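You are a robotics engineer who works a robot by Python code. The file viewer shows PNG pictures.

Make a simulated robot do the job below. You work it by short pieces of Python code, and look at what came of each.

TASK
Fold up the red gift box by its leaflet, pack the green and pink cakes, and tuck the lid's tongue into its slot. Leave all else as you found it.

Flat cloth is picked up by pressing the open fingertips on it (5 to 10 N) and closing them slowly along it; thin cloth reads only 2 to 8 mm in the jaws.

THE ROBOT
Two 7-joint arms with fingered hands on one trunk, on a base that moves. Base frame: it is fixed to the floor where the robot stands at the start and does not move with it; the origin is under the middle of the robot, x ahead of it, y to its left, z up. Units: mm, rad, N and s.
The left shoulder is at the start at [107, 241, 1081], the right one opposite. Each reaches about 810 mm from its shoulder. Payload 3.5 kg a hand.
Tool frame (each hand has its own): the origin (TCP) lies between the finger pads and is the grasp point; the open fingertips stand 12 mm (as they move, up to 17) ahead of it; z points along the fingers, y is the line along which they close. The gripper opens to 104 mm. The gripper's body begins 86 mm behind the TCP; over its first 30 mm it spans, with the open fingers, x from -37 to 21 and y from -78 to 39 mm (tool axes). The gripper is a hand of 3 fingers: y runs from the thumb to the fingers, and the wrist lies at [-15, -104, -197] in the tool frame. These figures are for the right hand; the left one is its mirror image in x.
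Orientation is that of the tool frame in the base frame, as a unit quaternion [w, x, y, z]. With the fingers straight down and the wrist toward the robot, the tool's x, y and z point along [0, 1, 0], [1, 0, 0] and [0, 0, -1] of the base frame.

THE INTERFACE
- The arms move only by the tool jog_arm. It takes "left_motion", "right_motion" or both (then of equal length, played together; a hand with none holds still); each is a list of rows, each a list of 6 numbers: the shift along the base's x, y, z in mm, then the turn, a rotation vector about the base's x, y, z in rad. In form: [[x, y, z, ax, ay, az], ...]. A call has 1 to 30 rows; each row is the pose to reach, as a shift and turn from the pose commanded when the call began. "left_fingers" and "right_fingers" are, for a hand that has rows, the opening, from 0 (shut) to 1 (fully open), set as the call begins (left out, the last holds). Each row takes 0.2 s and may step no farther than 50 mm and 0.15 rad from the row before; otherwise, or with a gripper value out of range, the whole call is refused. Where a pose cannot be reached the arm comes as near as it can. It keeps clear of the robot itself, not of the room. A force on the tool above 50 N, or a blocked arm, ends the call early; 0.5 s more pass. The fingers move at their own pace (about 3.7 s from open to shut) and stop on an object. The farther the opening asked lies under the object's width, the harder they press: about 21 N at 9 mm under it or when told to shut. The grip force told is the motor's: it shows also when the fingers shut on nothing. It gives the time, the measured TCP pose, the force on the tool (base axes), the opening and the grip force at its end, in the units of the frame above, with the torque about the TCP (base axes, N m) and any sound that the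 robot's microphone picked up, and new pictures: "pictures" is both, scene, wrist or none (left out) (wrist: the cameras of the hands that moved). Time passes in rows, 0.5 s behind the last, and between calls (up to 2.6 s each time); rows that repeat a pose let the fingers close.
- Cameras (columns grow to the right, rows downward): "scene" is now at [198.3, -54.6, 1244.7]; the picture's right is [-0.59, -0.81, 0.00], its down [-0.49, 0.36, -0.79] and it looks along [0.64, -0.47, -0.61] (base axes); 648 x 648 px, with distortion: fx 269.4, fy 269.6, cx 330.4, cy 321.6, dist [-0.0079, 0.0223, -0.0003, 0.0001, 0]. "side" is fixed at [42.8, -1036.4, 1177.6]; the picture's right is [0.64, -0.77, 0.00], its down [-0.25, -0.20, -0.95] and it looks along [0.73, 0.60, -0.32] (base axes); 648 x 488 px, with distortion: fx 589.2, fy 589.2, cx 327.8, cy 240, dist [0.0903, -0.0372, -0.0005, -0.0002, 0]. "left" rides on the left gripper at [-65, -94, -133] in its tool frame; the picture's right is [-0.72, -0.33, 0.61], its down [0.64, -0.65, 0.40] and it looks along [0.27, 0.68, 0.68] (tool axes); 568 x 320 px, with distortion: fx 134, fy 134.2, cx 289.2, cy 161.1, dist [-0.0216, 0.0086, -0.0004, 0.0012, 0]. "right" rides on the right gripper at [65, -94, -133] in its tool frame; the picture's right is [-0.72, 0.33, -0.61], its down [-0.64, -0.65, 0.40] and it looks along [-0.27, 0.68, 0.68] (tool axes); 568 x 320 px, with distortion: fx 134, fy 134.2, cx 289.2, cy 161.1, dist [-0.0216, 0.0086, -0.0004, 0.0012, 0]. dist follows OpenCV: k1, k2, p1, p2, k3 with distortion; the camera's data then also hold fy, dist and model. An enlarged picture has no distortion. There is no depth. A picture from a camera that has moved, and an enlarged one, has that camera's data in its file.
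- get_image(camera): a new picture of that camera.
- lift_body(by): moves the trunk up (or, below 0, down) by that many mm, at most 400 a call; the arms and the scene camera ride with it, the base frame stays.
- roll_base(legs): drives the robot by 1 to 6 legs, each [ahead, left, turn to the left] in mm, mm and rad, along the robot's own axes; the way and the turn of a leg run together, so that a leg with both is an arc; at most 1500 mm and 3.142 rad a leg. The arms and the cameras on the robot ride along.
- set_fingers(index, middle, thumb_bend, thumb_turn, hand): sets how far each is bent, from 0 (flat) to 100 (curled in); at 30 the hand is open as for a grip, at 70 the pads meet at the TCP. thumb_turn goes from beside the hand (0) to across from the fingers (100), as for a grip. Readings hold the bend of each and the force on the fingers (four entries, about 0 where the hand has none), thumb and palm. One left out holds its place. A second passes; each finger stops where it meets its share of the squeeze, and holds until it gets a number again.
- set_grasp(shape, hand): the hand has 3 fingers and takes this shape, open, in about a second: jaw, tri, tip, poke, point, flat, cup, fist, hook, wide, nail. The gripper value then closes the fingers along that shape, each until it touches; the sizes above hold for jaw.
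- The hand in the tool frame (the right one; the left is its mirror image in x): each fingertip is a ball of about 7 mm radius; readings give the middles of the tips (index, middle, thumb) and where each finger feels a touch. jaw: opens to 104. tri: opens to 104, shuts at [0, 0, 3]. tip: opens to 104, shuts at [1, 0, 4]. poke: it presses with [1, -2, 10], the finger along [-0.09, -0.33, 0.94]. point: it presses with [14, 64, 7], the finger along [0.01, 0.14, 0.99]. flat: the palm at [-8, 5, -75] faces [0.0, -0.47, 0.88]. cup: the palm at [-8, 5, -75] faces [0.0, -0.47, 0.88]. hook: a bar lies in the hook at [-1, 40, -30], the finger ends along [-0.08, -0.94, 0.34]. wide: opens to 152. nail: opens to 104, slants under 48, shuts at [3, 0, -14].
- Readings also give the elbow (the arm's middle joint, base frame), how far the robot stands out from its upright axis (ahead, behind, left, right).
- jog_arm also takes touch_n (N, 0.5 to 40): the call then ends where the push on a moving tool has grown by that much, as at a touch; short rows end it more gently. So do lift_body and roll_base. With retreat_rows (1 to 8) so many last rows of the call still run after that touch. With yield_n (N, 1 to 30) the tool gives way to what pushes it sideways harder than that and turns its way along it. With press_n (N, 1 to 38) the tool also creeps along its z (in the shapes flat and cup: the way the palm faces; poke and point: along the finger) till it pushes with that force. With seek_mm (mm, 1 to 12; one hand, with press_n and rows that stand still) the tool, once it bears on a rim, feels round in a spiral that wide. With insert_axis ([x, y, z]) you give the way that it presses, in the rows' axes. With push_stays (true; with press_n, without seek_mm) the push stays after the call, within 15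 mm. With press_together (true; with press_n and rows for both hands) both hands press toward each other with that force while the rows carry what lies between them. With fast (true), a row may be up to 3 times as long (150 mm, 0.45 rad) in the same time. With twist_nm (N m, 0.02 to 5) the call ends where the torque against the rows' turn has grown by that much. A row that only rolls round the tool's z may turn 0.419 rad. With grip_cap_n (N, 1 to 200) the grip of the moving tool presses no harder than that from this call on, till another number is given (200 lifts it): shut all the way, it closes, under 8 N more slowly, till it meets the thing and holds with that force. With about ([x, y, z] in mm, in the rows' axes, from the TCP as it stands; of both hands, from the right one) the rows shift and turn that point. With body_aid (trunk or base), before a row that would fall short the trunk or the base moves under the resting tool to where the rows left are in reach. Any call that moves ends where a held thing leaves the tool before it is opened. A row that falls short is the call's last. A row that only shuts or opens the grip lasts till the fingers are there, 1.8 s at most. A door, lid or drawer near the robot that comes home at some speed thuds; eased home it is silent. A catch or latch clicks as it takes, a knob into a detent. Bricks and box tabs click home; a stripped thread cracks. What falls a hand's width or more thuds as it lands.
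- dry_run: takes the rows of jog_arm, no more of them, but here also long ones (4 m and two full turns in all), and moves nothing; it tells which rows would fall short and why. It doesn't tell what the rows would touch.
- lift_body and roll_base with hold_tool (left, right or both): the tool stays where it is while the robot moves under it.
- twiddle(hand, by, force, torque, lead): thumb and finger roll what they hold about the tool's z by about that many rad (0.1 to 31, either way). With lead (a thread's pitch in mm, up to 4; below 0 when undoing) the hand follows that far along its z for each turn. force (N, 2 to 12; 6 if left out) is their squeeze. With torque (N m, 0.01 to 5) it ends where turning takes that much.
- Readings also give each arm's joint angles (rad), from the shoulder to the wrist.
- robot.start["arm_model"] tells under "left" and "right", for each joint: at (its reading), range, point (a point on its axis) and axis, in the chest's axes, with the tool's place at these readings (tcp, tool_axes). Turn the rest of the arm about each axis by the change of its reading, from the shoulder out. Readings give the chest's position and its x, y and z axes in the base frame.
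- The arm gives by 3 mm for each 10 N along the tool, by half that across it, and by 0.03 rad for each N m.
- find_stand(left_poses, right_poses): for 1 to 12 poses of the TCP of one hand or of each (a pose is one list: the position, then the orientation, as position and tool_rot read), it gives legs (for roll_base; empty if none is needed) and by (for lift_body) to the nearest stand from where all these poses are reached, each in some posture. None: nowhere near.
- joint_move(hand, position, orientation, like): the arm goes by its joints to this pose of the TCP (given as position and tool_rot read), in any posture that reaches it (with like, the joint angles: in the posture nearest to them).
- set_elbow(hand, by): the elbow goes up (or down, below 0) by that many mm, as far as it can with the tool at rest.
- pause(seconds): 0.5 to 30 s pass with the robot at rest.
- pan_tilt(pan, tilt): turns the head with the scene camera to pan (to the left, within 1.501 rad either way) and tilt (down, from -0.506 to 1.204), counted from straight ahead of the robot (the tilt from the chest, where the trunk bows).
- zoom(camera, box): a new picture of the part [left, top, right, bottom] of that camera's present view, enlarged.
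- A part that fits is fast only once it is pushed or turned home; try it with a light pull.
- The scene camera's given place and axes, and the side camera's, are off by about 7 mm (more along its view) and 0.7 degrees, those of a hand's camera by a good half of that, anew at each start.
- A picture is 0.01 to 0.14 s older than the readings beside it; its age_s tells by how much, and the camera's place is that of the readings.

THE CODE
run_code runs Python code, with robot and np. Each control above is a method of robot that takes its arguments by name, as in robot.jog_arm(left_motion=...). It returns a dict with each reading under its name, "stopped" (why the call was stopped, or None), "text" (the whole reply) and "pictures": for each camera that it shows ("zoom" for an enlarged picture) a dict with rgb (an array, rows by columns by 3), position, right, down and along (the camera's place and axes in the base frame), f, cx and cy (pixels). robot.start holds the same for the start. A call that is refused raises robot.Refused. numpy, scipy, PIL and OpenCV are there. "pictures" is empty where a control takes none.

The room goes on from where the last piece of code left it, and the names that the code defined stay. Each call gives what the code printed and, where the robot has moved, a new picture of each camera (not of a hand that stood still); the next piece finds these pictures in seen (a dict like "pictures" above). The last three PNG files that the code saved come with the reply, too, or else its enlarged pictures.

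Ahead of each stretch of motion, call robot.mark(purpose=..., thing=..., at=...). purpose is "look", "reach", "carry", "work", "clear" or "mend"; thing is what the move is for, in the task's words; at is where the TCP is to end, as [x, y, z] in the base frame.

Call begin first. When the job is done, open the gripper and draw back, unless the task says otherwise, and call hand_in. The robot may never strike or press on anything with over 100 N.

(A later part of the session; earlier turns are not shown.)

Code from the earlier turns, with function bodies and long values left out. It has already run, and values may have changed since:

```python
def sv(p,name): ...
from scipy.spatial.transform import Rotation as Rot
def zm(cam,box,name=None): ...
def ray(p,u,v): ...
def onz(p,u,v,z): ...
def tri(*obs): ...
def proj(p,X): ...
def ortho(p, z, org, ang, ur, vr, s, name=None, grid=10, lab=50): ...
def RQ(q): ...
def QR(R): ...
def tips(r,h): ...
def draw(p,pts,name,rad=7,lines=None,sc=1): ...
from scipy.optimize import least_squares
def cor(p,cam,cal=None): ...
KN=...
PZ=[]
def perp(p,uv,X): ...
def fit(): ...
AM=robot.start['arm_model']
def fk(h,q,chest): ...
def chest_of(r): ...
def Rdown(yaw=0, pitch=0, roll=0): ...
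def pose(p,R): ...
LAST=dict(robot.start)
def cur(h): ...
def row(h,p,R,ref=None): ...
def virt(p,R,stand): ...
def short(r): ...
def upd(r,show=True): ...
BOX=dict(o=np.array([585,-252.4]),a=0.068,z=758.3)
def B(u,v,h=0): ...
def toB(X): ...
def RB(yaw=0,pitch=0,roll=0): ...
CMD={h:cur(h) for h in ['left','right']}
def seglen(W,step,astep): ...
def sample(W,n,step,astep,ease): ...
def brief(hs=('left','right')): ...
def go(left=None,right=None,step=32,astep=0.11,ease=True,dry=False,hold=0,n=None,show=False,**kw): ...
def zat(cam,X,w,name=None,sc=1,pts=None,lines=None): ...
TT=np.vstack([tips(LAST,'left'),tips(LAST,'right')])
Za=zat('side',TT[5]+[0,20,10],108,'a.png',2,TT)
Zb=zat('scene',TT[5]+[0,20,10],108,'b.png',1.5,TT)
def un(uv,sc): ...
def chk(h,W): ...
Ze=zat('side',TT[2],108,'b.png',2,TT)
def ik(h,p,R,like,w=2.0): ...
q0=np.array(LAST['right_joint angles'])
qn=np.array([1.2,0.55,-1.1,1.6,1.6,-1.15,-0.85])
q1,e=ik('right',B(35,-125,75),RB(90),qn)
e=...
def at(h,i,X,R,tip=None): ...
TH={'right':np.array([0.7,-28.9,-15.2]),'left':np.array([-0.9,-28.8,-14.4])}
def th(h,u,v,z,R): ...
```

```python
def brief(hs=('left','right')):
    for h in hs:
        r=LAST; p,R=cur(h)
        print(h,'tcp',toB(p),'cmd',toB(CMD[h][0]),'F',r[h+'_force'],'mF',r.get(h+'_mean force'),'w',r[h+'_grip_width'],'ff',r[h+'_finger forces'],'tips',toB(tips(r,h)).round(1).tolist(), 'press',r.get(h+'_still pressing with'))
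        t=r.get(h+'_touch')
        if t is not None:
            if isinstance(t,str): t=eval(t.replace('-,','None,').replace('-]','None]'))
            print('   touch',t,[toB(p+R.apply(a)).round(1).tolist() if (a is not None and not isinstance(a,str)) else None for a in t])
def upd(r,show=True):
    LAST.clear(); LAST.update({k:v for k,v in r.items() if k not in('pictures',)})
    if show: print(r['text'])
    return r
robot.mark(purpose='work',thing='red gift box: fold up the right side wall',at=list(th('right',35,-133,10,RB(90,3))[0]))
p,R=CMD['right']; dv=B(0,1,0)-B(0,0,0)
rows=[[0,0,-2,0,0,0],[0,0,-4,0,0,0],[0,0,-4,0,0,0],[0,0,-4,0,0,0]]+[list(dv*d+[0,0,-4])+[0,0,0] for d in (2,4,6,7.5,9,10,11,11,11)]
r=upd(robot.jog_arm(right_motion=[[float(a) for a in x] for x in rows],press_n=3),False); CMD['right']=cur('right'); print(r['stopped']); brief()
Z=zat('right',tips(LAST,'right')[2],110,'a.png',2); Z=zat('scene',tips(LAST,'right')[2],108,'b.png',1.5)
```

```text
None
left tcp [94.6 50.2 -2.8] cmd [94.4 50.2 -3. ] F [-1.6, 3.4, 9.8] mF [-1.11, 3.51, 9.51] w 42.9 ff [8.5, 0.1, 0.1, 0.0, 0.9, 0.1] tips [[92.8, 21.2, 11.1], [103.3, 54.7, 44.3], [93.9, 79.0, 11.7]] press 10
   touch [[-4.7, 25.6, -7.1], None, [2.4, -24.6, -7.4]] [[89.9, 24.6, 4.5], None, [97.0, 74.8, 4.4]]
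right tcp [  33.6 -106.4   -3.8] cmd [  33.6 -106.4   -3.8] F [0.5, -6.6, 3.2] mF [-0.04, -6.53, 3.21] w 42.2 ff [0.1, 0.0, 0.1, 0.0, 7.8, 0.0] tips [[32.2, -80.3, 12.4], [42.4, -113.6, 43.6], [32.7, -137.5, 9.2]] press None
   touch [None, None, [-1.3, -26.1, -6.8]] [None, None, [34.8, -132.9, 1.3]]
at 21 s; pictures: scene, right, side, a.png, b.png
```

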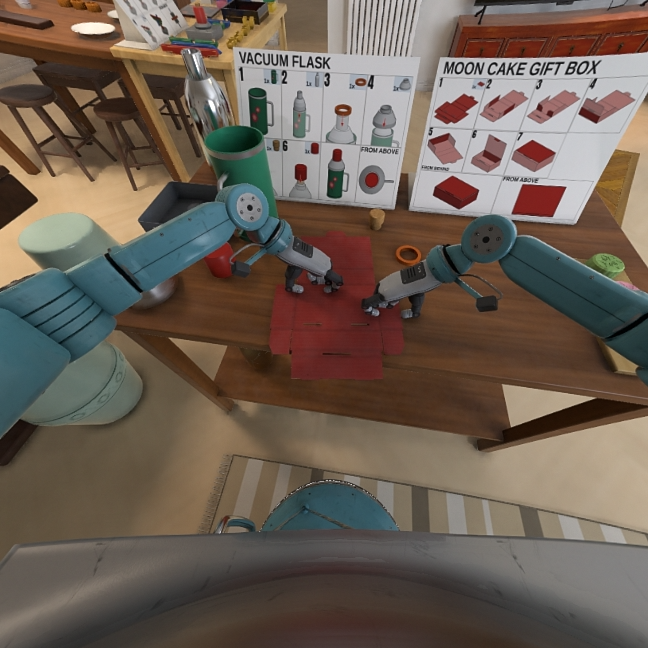

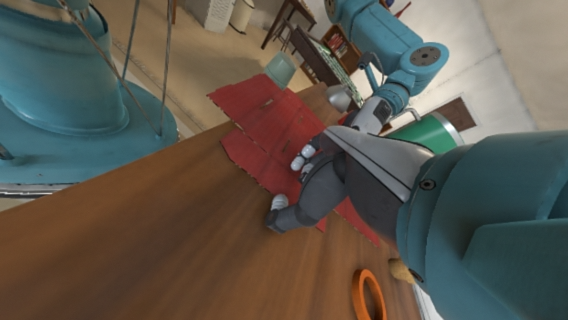

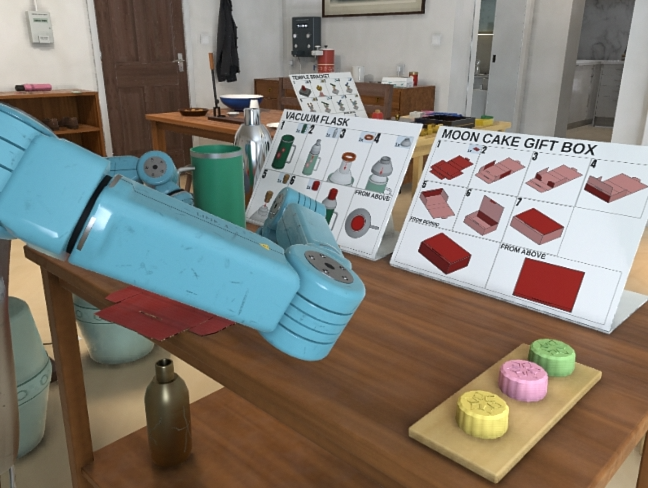

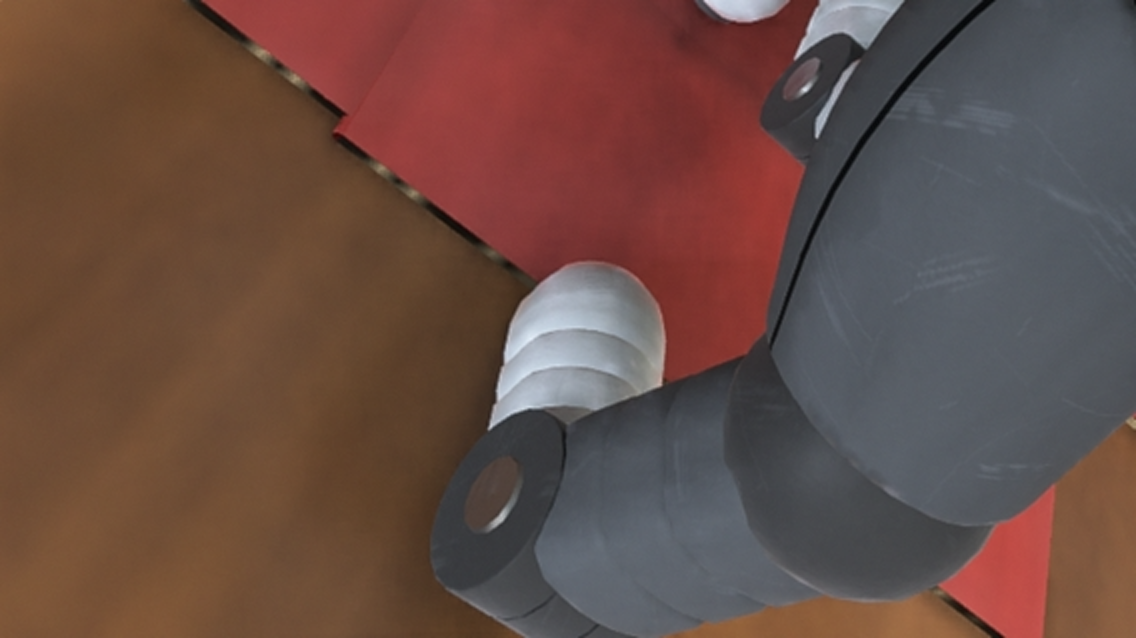

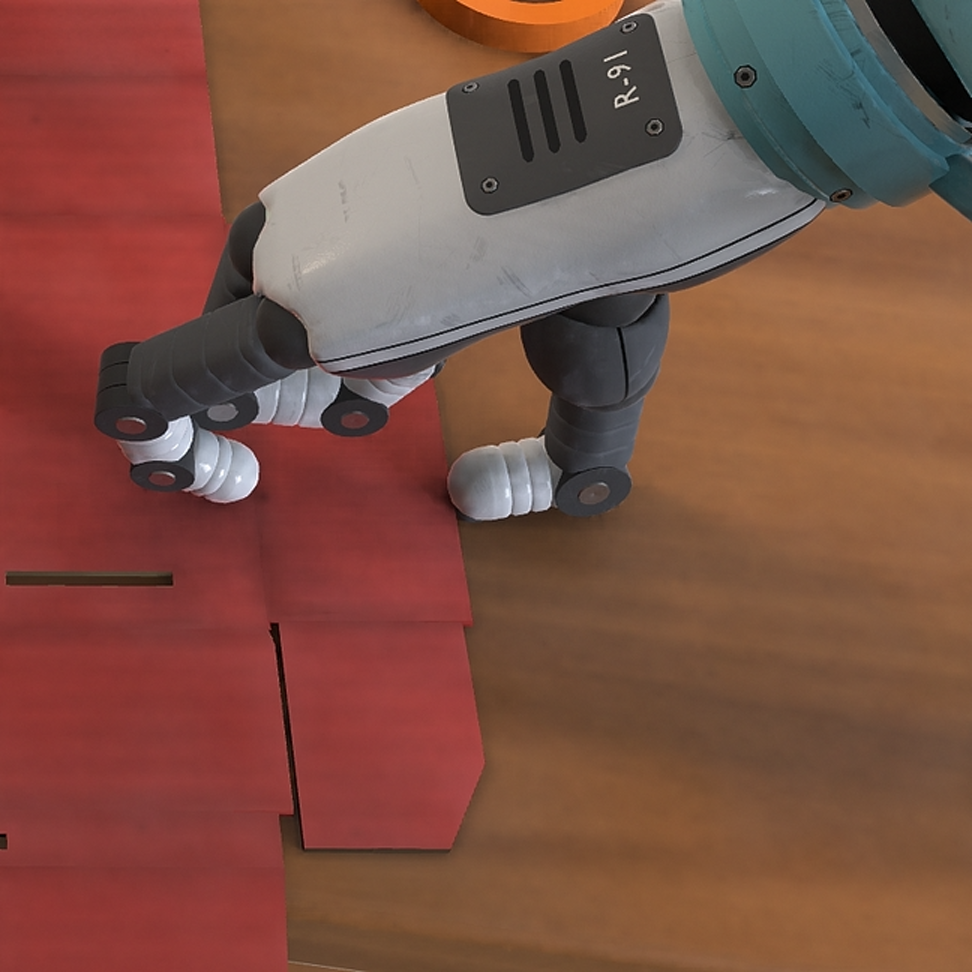

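```python
def rel(h,rows,**kw):
    # rows in box axes (du,dv,dz,ru,rv,rz) from the commanded pose
    Q=Rot.from_euler('z',BOX['a']); out=[]
    for x in rows:
        x=np.r_[x,np.zeros(6-len(x))]; out.append([float(a) for a in np.r_[Q.apply(x[:3]),Q.apply(x[3:])]])
    r=upd(robot.jog_arm(**{h+'_motion':out},**kw),False)
    CMD[h]=cur(h) if (r['stopped'] or 'press_n' in kw or 'yield_n' in kw) else (CMD[h][0]+out[-1][:3],Rot.from_rotvec(out[-1][3:])*CMD[h][1])
    print('t',r['t'],'stopped',r['stopped'],[l for l in r['text'].split('\n') if not l.startswith(('left','right','t:','trunk','robot x','stands','chest','head'))]); brief(); return r
rel('left',[[0,0,0,-0.008,0,0]]+[[0,0,0,-0.016,0,0]]*3,press_n=14,push_stays=True)
CMD['right']=(B(35.7,-102.1,-4.5),RB(90,4))
rows=[[0,44.5*(1-np.cos(a))-0.5,44.5*np.sin(a)+0.7] for a in np.radians([2,5,9,14,19,24,29,33])]
rel('right',rows)
Z=zat('right',tips(LAST,'right')[2],150,'a.png',2); Z=zat('scene',B(30,-40,10),170,'b.png',1.5)
```

```text
t 22.2 stopped None []
left tcp [94.7 50.2 -2.7] cmd [94.7 50.2 -2.7] F [-0.9, 2.7, 14.7] mF [-1.6, 2.89, 14.67] w 42.3 ff [9.8, 0.0, 0.0, 0.1, 4.8, 0.0] tips [[92.9, 21.4, 11.7], [103.6, 55.4, 44.3], [94.2, 79.2, 11.3]] press 14
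   touch [[-4.8, 25.9, -5.9], None, [2.2, -27.1, -8.1]] [[89.9, 24.4, 3.8], None, [97.0, 77.5, 4.7]]
right tcp [  33.3 -106.8   -4. ] cmd [  33.6 -106.4   -3.8] F [0.3, -7.0, 3.0] mF [-0.02, -7.09, 2.68] w 42.2 ff [0.1, 0.1, 0.1, 0.0, 8.9, 0.0] tips [[31.9, -80.7, 12.2], [42.1, -114.0, 43.4], [32.7, -136.1, 9.5]] press None
   touch [None, None, [-2.2, -26.2, -7.3]] [None, None, [35.4, -133.4, 1.6]]
t 24.3 stopped None []
left tcp [94.8 50.2 -2.7] cmd [94.7 50.2 -2.7] F [-2.1, 1.8, 14.2] mF None w 41.4 ff [8.2, 0.0, 0.0, 0.0, 6.5, 0.0] tips [[93.5, 23.3, 11.3], [103.7, 55.2, 44.3], [94.3, 79.2, 11.4]] press 14
   touch [[-4.5, 25.0, -6.0], None, [1.5, -26.7, -6.8]] [[90.3, 25.3, 3.8], None, [96.4, 77.0, 3.6]]
right tcp [ 34.7 -99.   21.2] cmd [ 35.7 -95.4  20.4] F [1.5, -5.3, 1.3] mF None w 42.8 ff [0.1, 0.0, 0.0, 0.0, 5.3, 0.0] tips [[33.2, -73.0, 37.5], [43.5, -106.3, 68.5], [32.0, -128.4, 34.0]] press None
   touch [None, None, [-1.6, -23.4, -8.0]] [None, None, [36.2, -122.9, 27.5]]
at 24 s; pictures: scene, right, side, a.png, b.png
```

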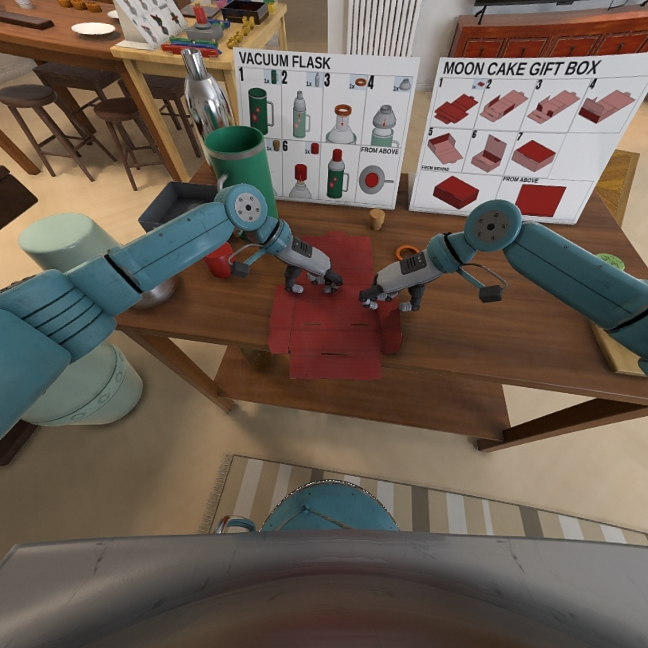

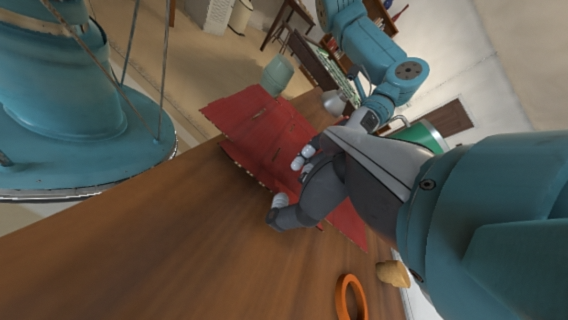

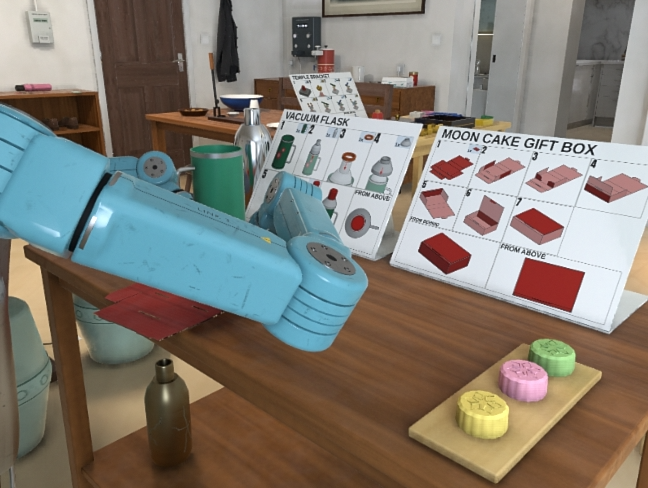

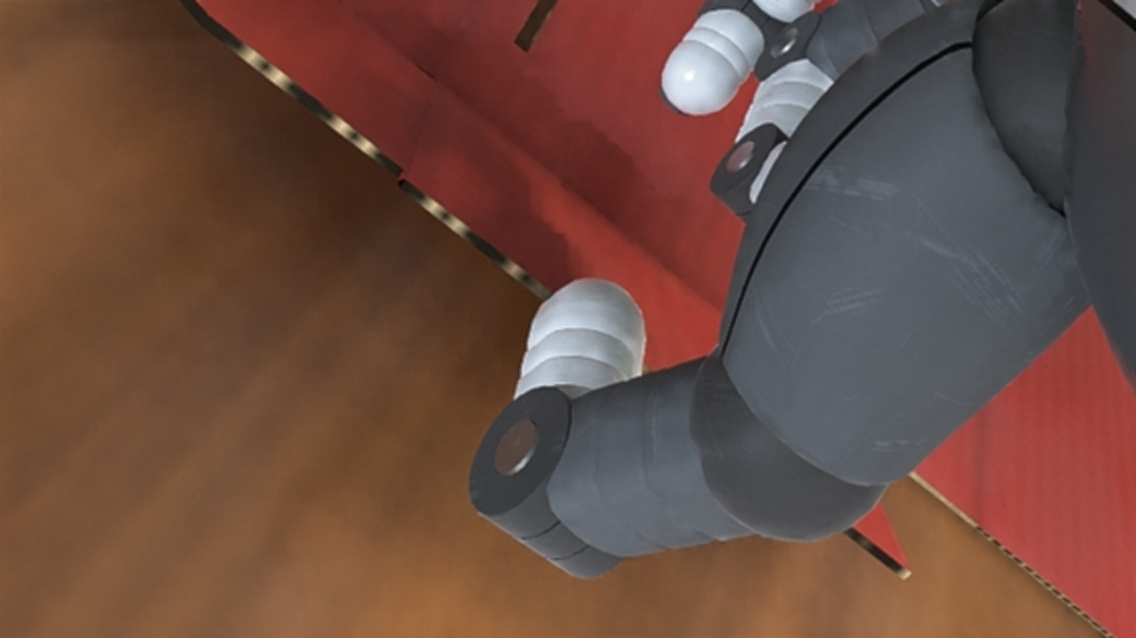

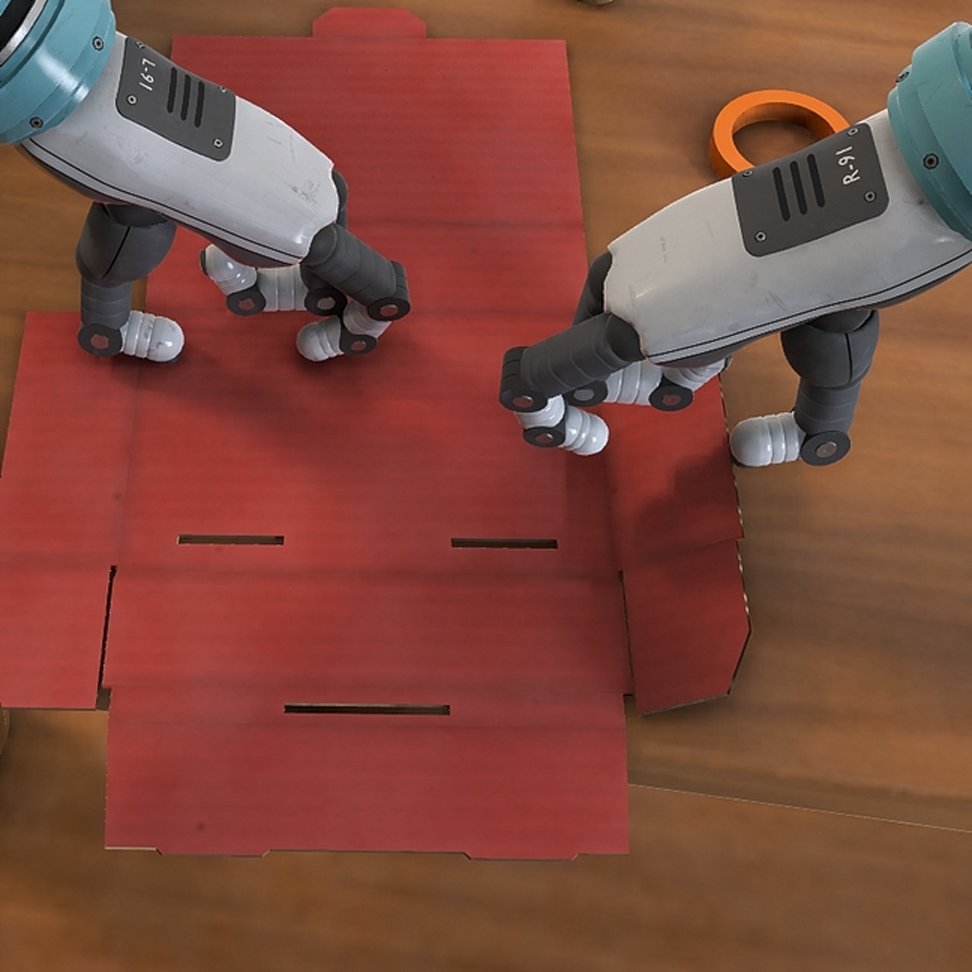

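```python
PZ[:]=[762.5]
KN+=[('side',Za['raw'],TT[3],un((460,511),2),0.7),('scene',Zb['raw'],TT[3],un((306,522),1.5),0.7),('side',Za['raw'],TT[5],un((762,598),2),1.),('scene',Zb['raw'],TT[5],un((573,520),1.5),1.),('side',Ze['raw'],TT[2],un((657,487),2),1.)]
fit(); BOX['z']=760.0
G=dict(W=87.0,D=115.0,Hs=44.3,E=54.0,Hf=46.0,T=12.5,Hi=42.5,Hb=47.0,L=110.0,Tg=20.0,t=2.5,f0=-0.5)
def model(sl=0,sr=0,el=0,er=0,f1=0,f2=0,f3=0,b=0,l=0,tg=0,off=1.25):
    # box coordinates; off: offset along the inner normal
    g=G; W=g['W']; h=g['t']/2; rad=np.radians; P={}
    U=np.array([1.,0,0]);V=np.array([0,1.,0]);Z=np.array([0,0,1.])
    def pan(o,e1,e2,n,pts): return np.array([o+a*e1+c*e2+off*n for a,c in pts])
    o=np.array([0,0,h])
    P['floor']=pan(o,U,V,Z,[(g['f0'],W),(g['D'],W),(g['D'],-W),(g['f0'],-W),(g['f0'],W)])
    for s,nm,a,e in((1,'L',sl,el),(-1,'R',sr,er)):
        P['slot'+nm]=pan(o,U,V*s,Z,[(9.4,29.6),(13.4,29.6),(13.4,66),(9.4,66),(9.4,29.6)])
        d=s*V*np.cos(rad(a))+Z*np.sin(rad(a)); n=-s*V*np.sin(rad(a))+Z*np.cos(rad(a)); o1=o+s*W*V
        P['side'+nm]=pan(o1,U,d,n,[(0,0),(0,g['Hs']),(113.4,g['Hs']),(113.4,0)])
        d2=-U*np.cos(rad(e))+n*np.sin(rad(e)); n2=U*np.sin(rad(e))+n*np.cos(rad(e))
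        P['ear'+nm]=pan(o1,d2,d,n2,[(0,1.8),(g['E'],1.8),(g['E'],31.6),(35,42),(0,42)])
    o1=o+g['f0']*U;a=0
    for nm,da,ln,pts in(('front',f1,g['Hf'],[(0,W),(g['Hf'],W),(g['Hf'],-W),(0,-W)]),('top',f2,g['T'],[(0,84),(g['T'],84),(g['T'],-84),(0,-84)]),('inner',f3,g['Hi'],[(0,84),(g['Hi'],81),(g['Hi'],65),(g['Hi']+2,63),(g['Hi']+2,32),(g['Hi'],30),(g['Hi'],-30),(g['Hi']+2,-32),(g['Hi']+2,-63),(g['Hi'],-65),(g['Hi'],-81),(0,-84)])):
        a+=rad(da); d=-U*np.cos(a)+Z*np.sin(a); n=U*np.sin(a)+Z*np.cos(a); P[nm]=pan(o1,d,V,n,pts)
        if nm=='top': P['slotT']=pan(o1,d,V,n,[(4.6,26.9),(8.6,26.9),(8.6,-26.9),(4.6,-26.9),(4.6,26.9)])
        o1=o1+ln*d
    o1=o+g['D']*U;a=0
    for nm,da,ln,pts in(('back',b,g['Hb'],[(0,86.2),(g['Hb'],86.2),(g['Hb'],-86.2),(0,-86.2)]),('lid',l,g['L'],[(0,86.2),(g['L'],86.2),(g['L'],-86.2),(0,-86.2)]),('tongue',tg,g['Tg'],[(0,25.3),(10,25.3),(20,16.5),(20,-16.5),(10,-25.3),(0,-25.3)])):
        a+=rad(da); d=U*np.cos(a)+Z*np.sin(a); n=-U*np.sin(a)+Z*np.cos(a); P[nm]=pan(o1,d,V,n,pts); o1=o1+ln*d
    return P
ST=dict(sr=33)
def W3(A): return np.array([B(*x) for x in A])
def lines(**k): return [W3(a) for a in model(**{**ST,**k}).values()]
def locate(z,obs,sc):
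    # obs: [(box point (u,v,h), pixel)] -> box pose
    def res(x):
        BOX['o']=x[:2].copy();BOX['a']=x[2]; return np.concatenate([perp(z,un(uv,sc),B(*b)) for b,uv in obs])
    s=least_squares(res,np.r_[BOX['o'],BOX['a']],x_scale=[1,1,.01]); res(s.x); print(BOX,np.linalg.norm(s.fun.reshape(-1,3),axis=1))
Z=cor(Z['raw'],'scene')
locate(Z,[((11.4,66,2.5),(177,540)),((11.4,29.6,2.5),(283,540.5)),((11.4,-29.6,2.5),(452,543)),((11.4,-66,2.5),(558,544)),((-53.1,26.9,2.5),(285,708.5)),((-53.1,-26.9,2.5),(450,710.5)),((272,86.2,2.5),(174,37)),((272,-86.2,2.5),(566,41)),((-101.5,81,2.5),(105,847)),((-101.5,-81,2.5),(629,852)),((113.4,131.3,2.5),(26,311))],1.5)
draw(Z,None,'a.png',sc=1.5,lines=lines()); brief()
```

```text
[[-4.4 -1.8  1.4 -3.4  3.8 -3.5]
 [-6.3 -3.  -8.8  4.3  2.7 -2.4]
 [ 1.6 -2.9 -0.8  2.1 -2.   6.6]
 [ 2.8  3.2 -5.  -3.8  9.7 -2.2]] 51.605951832547795
[2.0, 0.6, 0.9, 1.0, 2.0, 1.5, 0.3, 0.8, 2.8, 1.3, 0.6, 0.4, 0.2, 0.1, 1.2]
{'o': array([ 584.1, -251.7]), 'a': np.float64(0.060452369904934904), 'z': 760.0} [0.6 0.2 0.4 0.1 0.2 0.1 1.  0.6 0.6 1.3 0.1]
left tcp [95.3 49.1 -4.2] cmd [95.2 49.1 -4.2] F [-2.1, 1.8, 14.2] mF None w 41.4 ff [8.2, 0.0, 0.0, 0.0, 6.5, 0.0] tips [[94.2, 22.2, 9.8], [104.1, 54.2, 42.8], [94.5, 78.1, 9.9]] press 14
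   touch [[-4.5, 25.0, -6.0], None, [1.5, -26.7, -6.8]] [[91.0, 24.2, 2.3], None, [96.7, 76.0, 2.1]]
right tcp [  36.3 -100.5   19.7] cmd [ 37.3 -96.9  18.9] F [1.5, -5.3, 1.3] mF None w 42.8 ff [0.1, 0.0, 0.0, 0.0, 5.3, 0.0] tips [[34.6, -74.5, 36.0], [45.2, -107.8, 67.0], [33.8, -130.0, 32.5]] press None
   touch [None, None, [-1.6, -23.4, -8.0]] [None, None, [38.0, -124.4, 26.0]]
at 24 s; pictures: a.png
```

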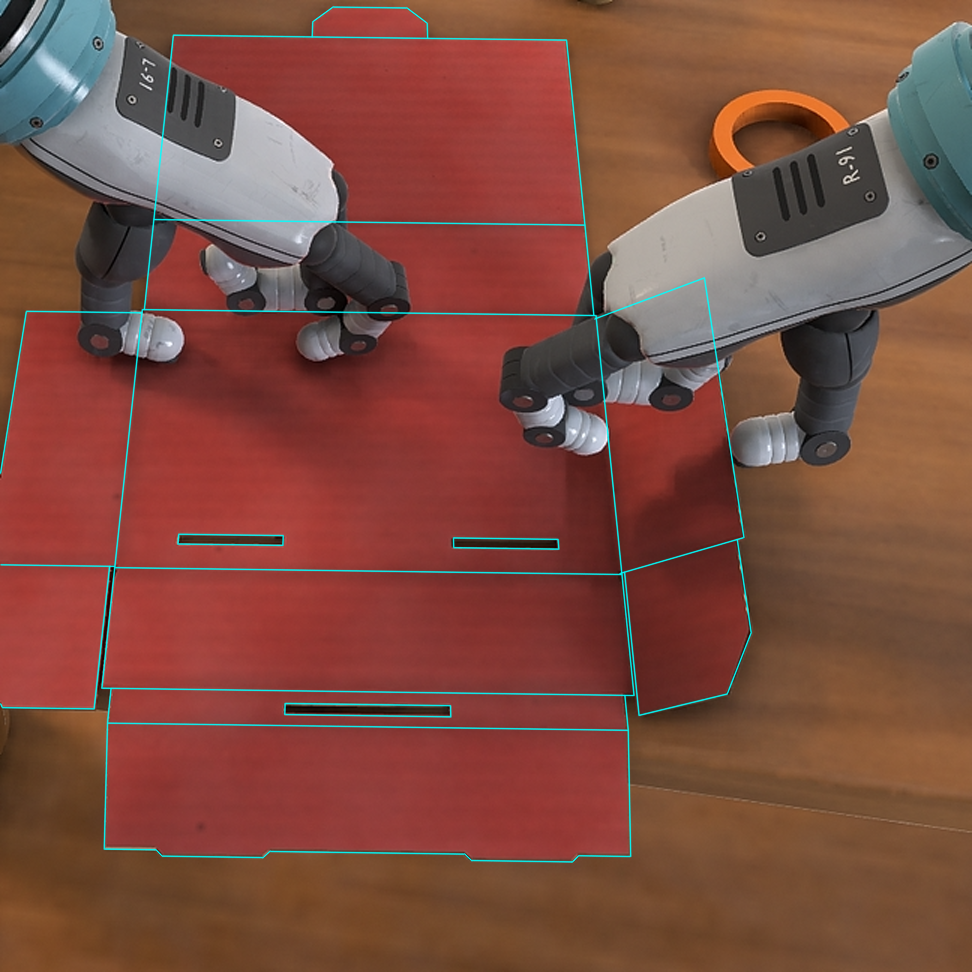

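```python
NL={'right':np.array([0,-23.6,-7.5]),'left':np.array([0,-23.6,-7.0])}
def nl(h,u,v,z,R): return at(h,2,B(u,v,z),R,NL[h])
def sidearc(h,u,prs,R):
    s=1 if h=='left' else -1
    return [nl(h,u,s*(87+r*np.cos(np.radians(a))),1.25+r*np.sin(np.radians(a)),R) for a,r in prs]
R=RB(90,4)
W=sidearc('right',37,[(45,41.5),(60,41.5),(75,41),(90,39.5),(100,36),(110,34),(118,33)],R)
robot.mark(purpose='work',thing='red gift box: fold up the right side wall',at=list(W[-1][0]))
go(right=W,step=5.5)
Z=zat('scene',B(30,-40,10),170,'a.png',1.5,lines=lines(sr=116))
go(right=[nl('right',37,-106,33,R)],step=7)
Z=zat('scene',B(30,-40,10),170,'b.png',1.5,lines=lines(sr=90))
```

```text
t 27.7 stopped: None ["right joints allow a turn about the tool's z of: [3.142, -2.443]"]
left tcp [94.7 49.1 -5. ] cmd [95.2 49.1 -4.2] F [-1.4, 1.7, 14.9] mF None w 41.6 ff [5.0, 0.0, 0.1, 0.0, 9.6, 0.0] tips [[93.5, 22.1, 9.0], [103.5, 54.0, 42.0], [94.0, 78.0, 9.2]] press 14
   touch [[-5.1, 26.1, -6.0], None, [1.8, -26.0, -7.3]] [[89.7, 23.1, 1.5], None, [96.4, 75.2, 1.8]]
right tcp [ 36.2 -47.5  25.2] cmd [ 37.  -47.4  24.6] F [0.0, 1.1, -0.4] mF None w 42.1 ff [0.0, 0.0, 0.0, 0.1, 0.0, 0.0] tips [[34.7, -21.4, 41.4], [45.0, -54.7, 72.5], [35.1, -76.6, 37.8]] press None
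t 29.2 stopped: None ["right joints allow a turn about the tool's z of: [3.142, -2.443]"]
left tcp [94.6 48.9 -4.9] cmd [95.2 49.1 -4.2] F [1.0, 1.3, 14.1] mF None w 41.6 ff [5.3, 0.0, 0.1, 0.0, 8.6, 0.0] tips [[93.4, 21.9, 9.1], [103.3, 53.9, 42.1], [93.9, 77.8, 9.3]] press 14
   touch [[-4.0, 25.6, -5.5], None, [2.1, -24.7, -7.4]] [[90.7, 23.4, 1.0], None, [96.6, 73.7, 2.1]]
right tcp [ 37.7 -82.1  27.5] cmd [ 37.  -81.9  27.2] F [-0.6, -0.1, 0.3] mF None w 42.1 ff [0.0, 0.0, 0.0, 0.0, 0.0, 0.0] tips [[36.2, -56.1, 43.8], [46.5, -89.5, 74.8], [36.6, -111.3, 40.1]] press None
at 29 s; pictures: scene, right, side, a.png, b.png
```

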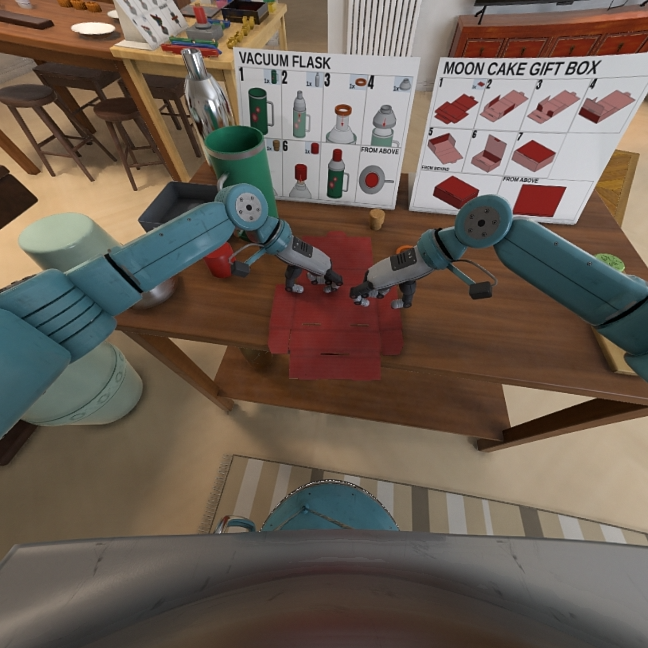

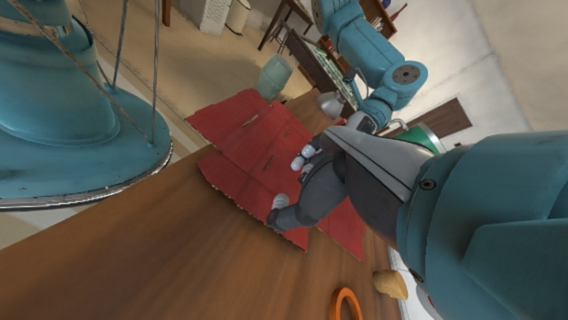

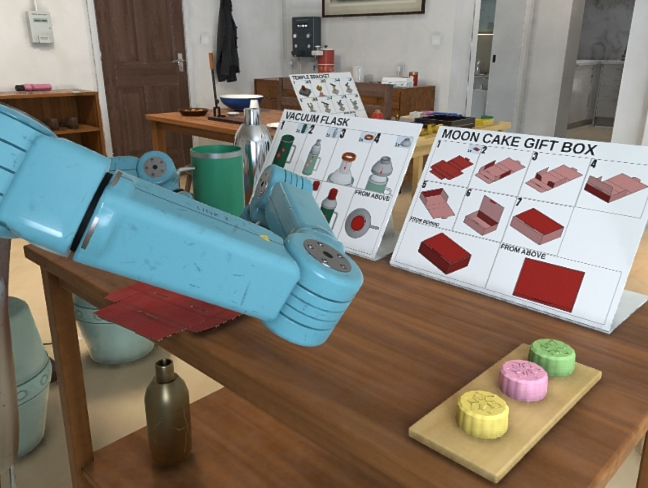

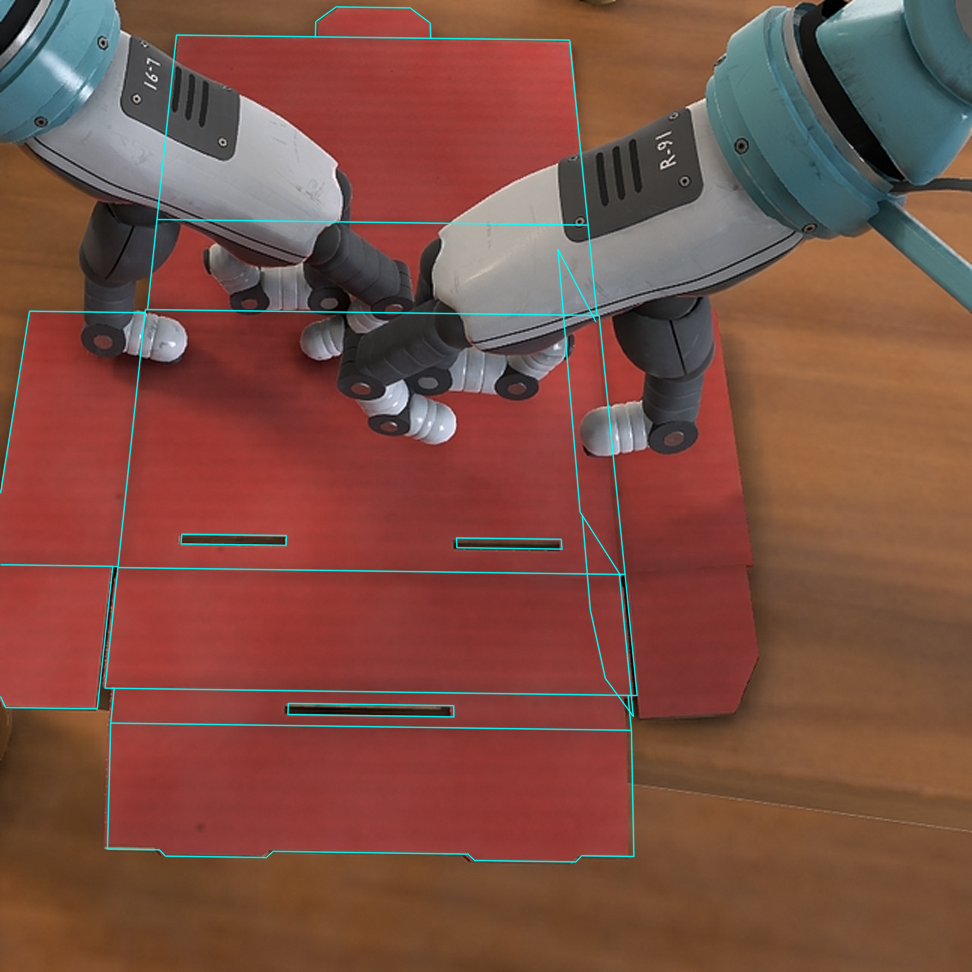

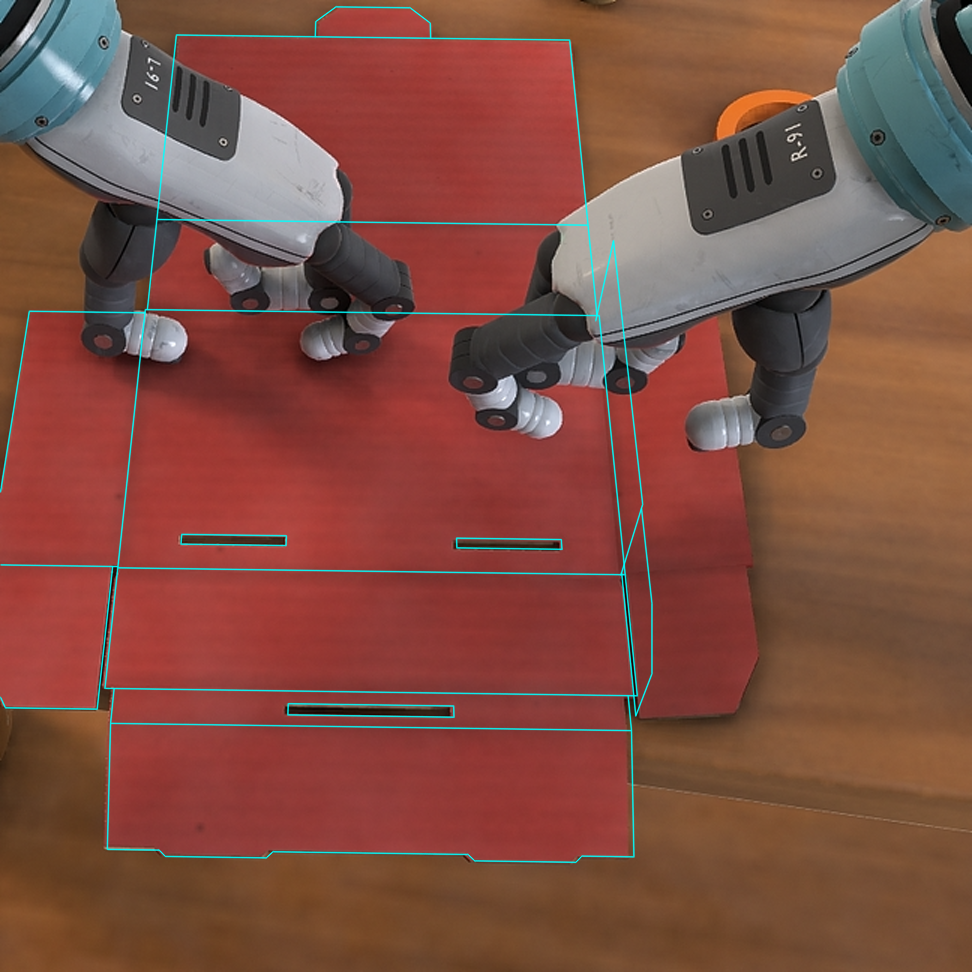

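```python
def fitang(keys,obs,x0=None,off=1.25):
    # obs: (picture, scale, panel, index, pixel)
    def res(x):
        M=model(**{**ST,**dict(zip(keys,x))},off=off); return np.concatenate([perp(z,un(uv,sc),B(*M[pn][i])) for z,sc,pn,i,uv in obs])
    s=least_squares(res,x0 or [ST.get(k,0) for k in keys]); ST.update({k:round(float(a),1) for k,a in zip(keys,s.x)}); print(ST,np.linalg.norm(s.fun.reshape(-1,3),axis=1))
fitang(['sr'],[(Z,1.5,'sideR',1,(751,566)),(Z,1.5,'earR',2,(735,713)),(Z,1.5,'earR',3,(758,657))])
Zs=zat('side',B(-10,-110,5),108,'a.png',2,lines=lines())
Zr=zat('right',B(20,-120,5),200,'b.png',2,lines=lines())
```

```text
{'sr': 6.8} [1.6 0.9 1.6]
at 29 s; pictures: a.png, b.png
```

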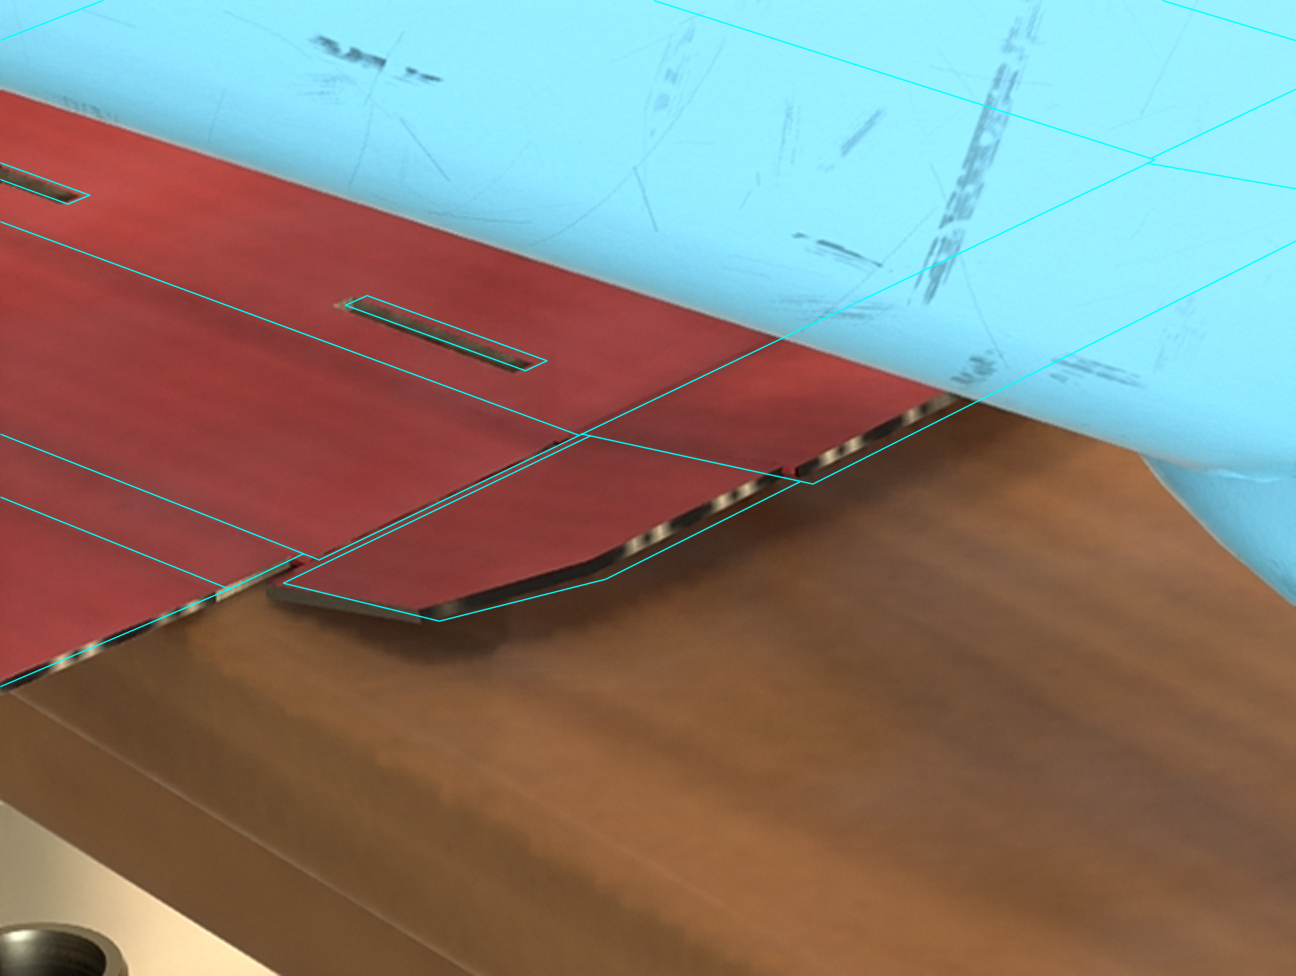

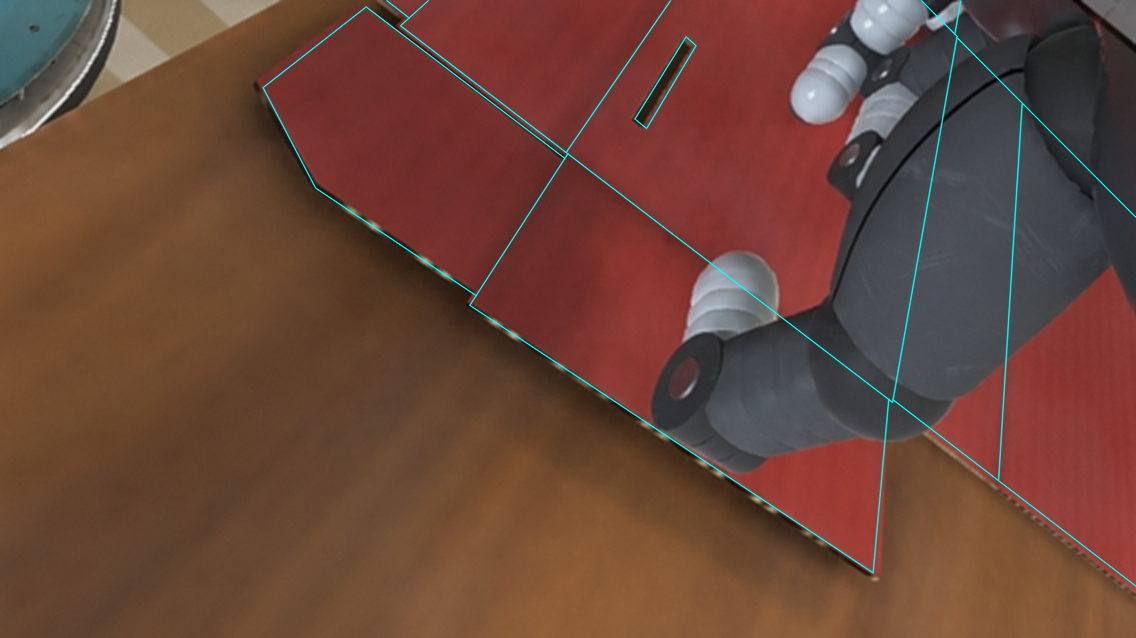

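```python
R=RB(90,4)
robot.mark(purpose='mend',thing='red gift box: take the right side wall again',at=list(th('right',42,-143,8.5,R)[0]))
go(right=[th('right',42,-141,27,R),th('right',42,-145,18,R),th('right',42,-144,8.6,R)],step=10)
robot.mark(purpose='work',thing='red gift box: fold up the right side wall',at=list(th('right',42,-74,33,R)[0]))
go(right=[th('right',42,v,z,R) for v,z in [(-135.5,8.3),(-132.5,14),(-128.5,20),(-121.5,27),(-112,31)]],step=4)
Z=zat('scene',B(30,-40,10),170,'a.png',1.5,lines=lines(sr=60))
Zr=zat('right',B(20,-110,25),200,'b.png',2,lines=lines(sr=60))
```

```text
t 30.9 stopped: None ["right joints allow a turn about the tool's z of: [3.316, -2.443]"]
left tcp [94.6 49.3 -5.3] cmd [95.2 49.1 -4.2] F [0.5, 2.3, 13.7] mF None w 42.2 ff [4.2, 0.0, 0.1, 0.0, 9.3, 0.1] tips [[93.4, 22.3, 8.6], [103.3, 54.1, 41.8], [93.8, 78.2, 9.0]] press 14
   touch [[-5.6, 25.5, -7.2], None, [1.6, -26.0, -6.9]] [[89.1, 23.8, 2.2], None, [96.1, 75.4, 1.2]]
right tcp [  41.  -115.8   -3.3] cmd [  42.7 -114.1   -4.5] F [0.5, -0.1, -0.1] mF None w 42.1 ff [0.0, 0.1, 0.0, 0.0, 0.0, 0.0] tips [[39.5, -89.7, 12.9], [49.8, -123.0, 44.0], [39.9, -144.9, 9.3]] press None
t 33.4 stopped: None ["right joints allow a turn about the tool's z of: [2.094, -2.443]"]
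left tcp [94.7 49.3 -5.2] cmd [95.2 49.1 -4.2] F [1.3, 1.4, 13.5] mF None w 41.8 ff [3.6, 0.0, 0.0, 0.0, 10.1, 0.0] tips [[93.5, 22.3, 8.7], [103.4, 54.2, 41.9], [93.9, 78.2, 9.0]] press 14
   touch [[-5.5, 24.8, -7.9], None, [2.7, -26.4, -7.8]] [[89.3, 24.6, 3.1], None, [97.3, 75.8, 2.2]]
right tcp [ 41.8 -82.8  17.6] cmd [ 42.7 -82.1  17.9] F [0.5, -2.5, 0.0] mF None w 42.1 ff [0.1, 0.0, 0.1, 0.0, 1.8, 0.1] tips [[40.2, -56.7, 33.9], [50.6, -90.1, 64.9], [41.0, -112.7, 30.8]] press None
   touch [None, None, [1.4, -23.1, -17.7]] [None, None, [40.3, -107.1, 33.6]]
at 33 s; pictures: scene, right, side, a.png, b.png
```

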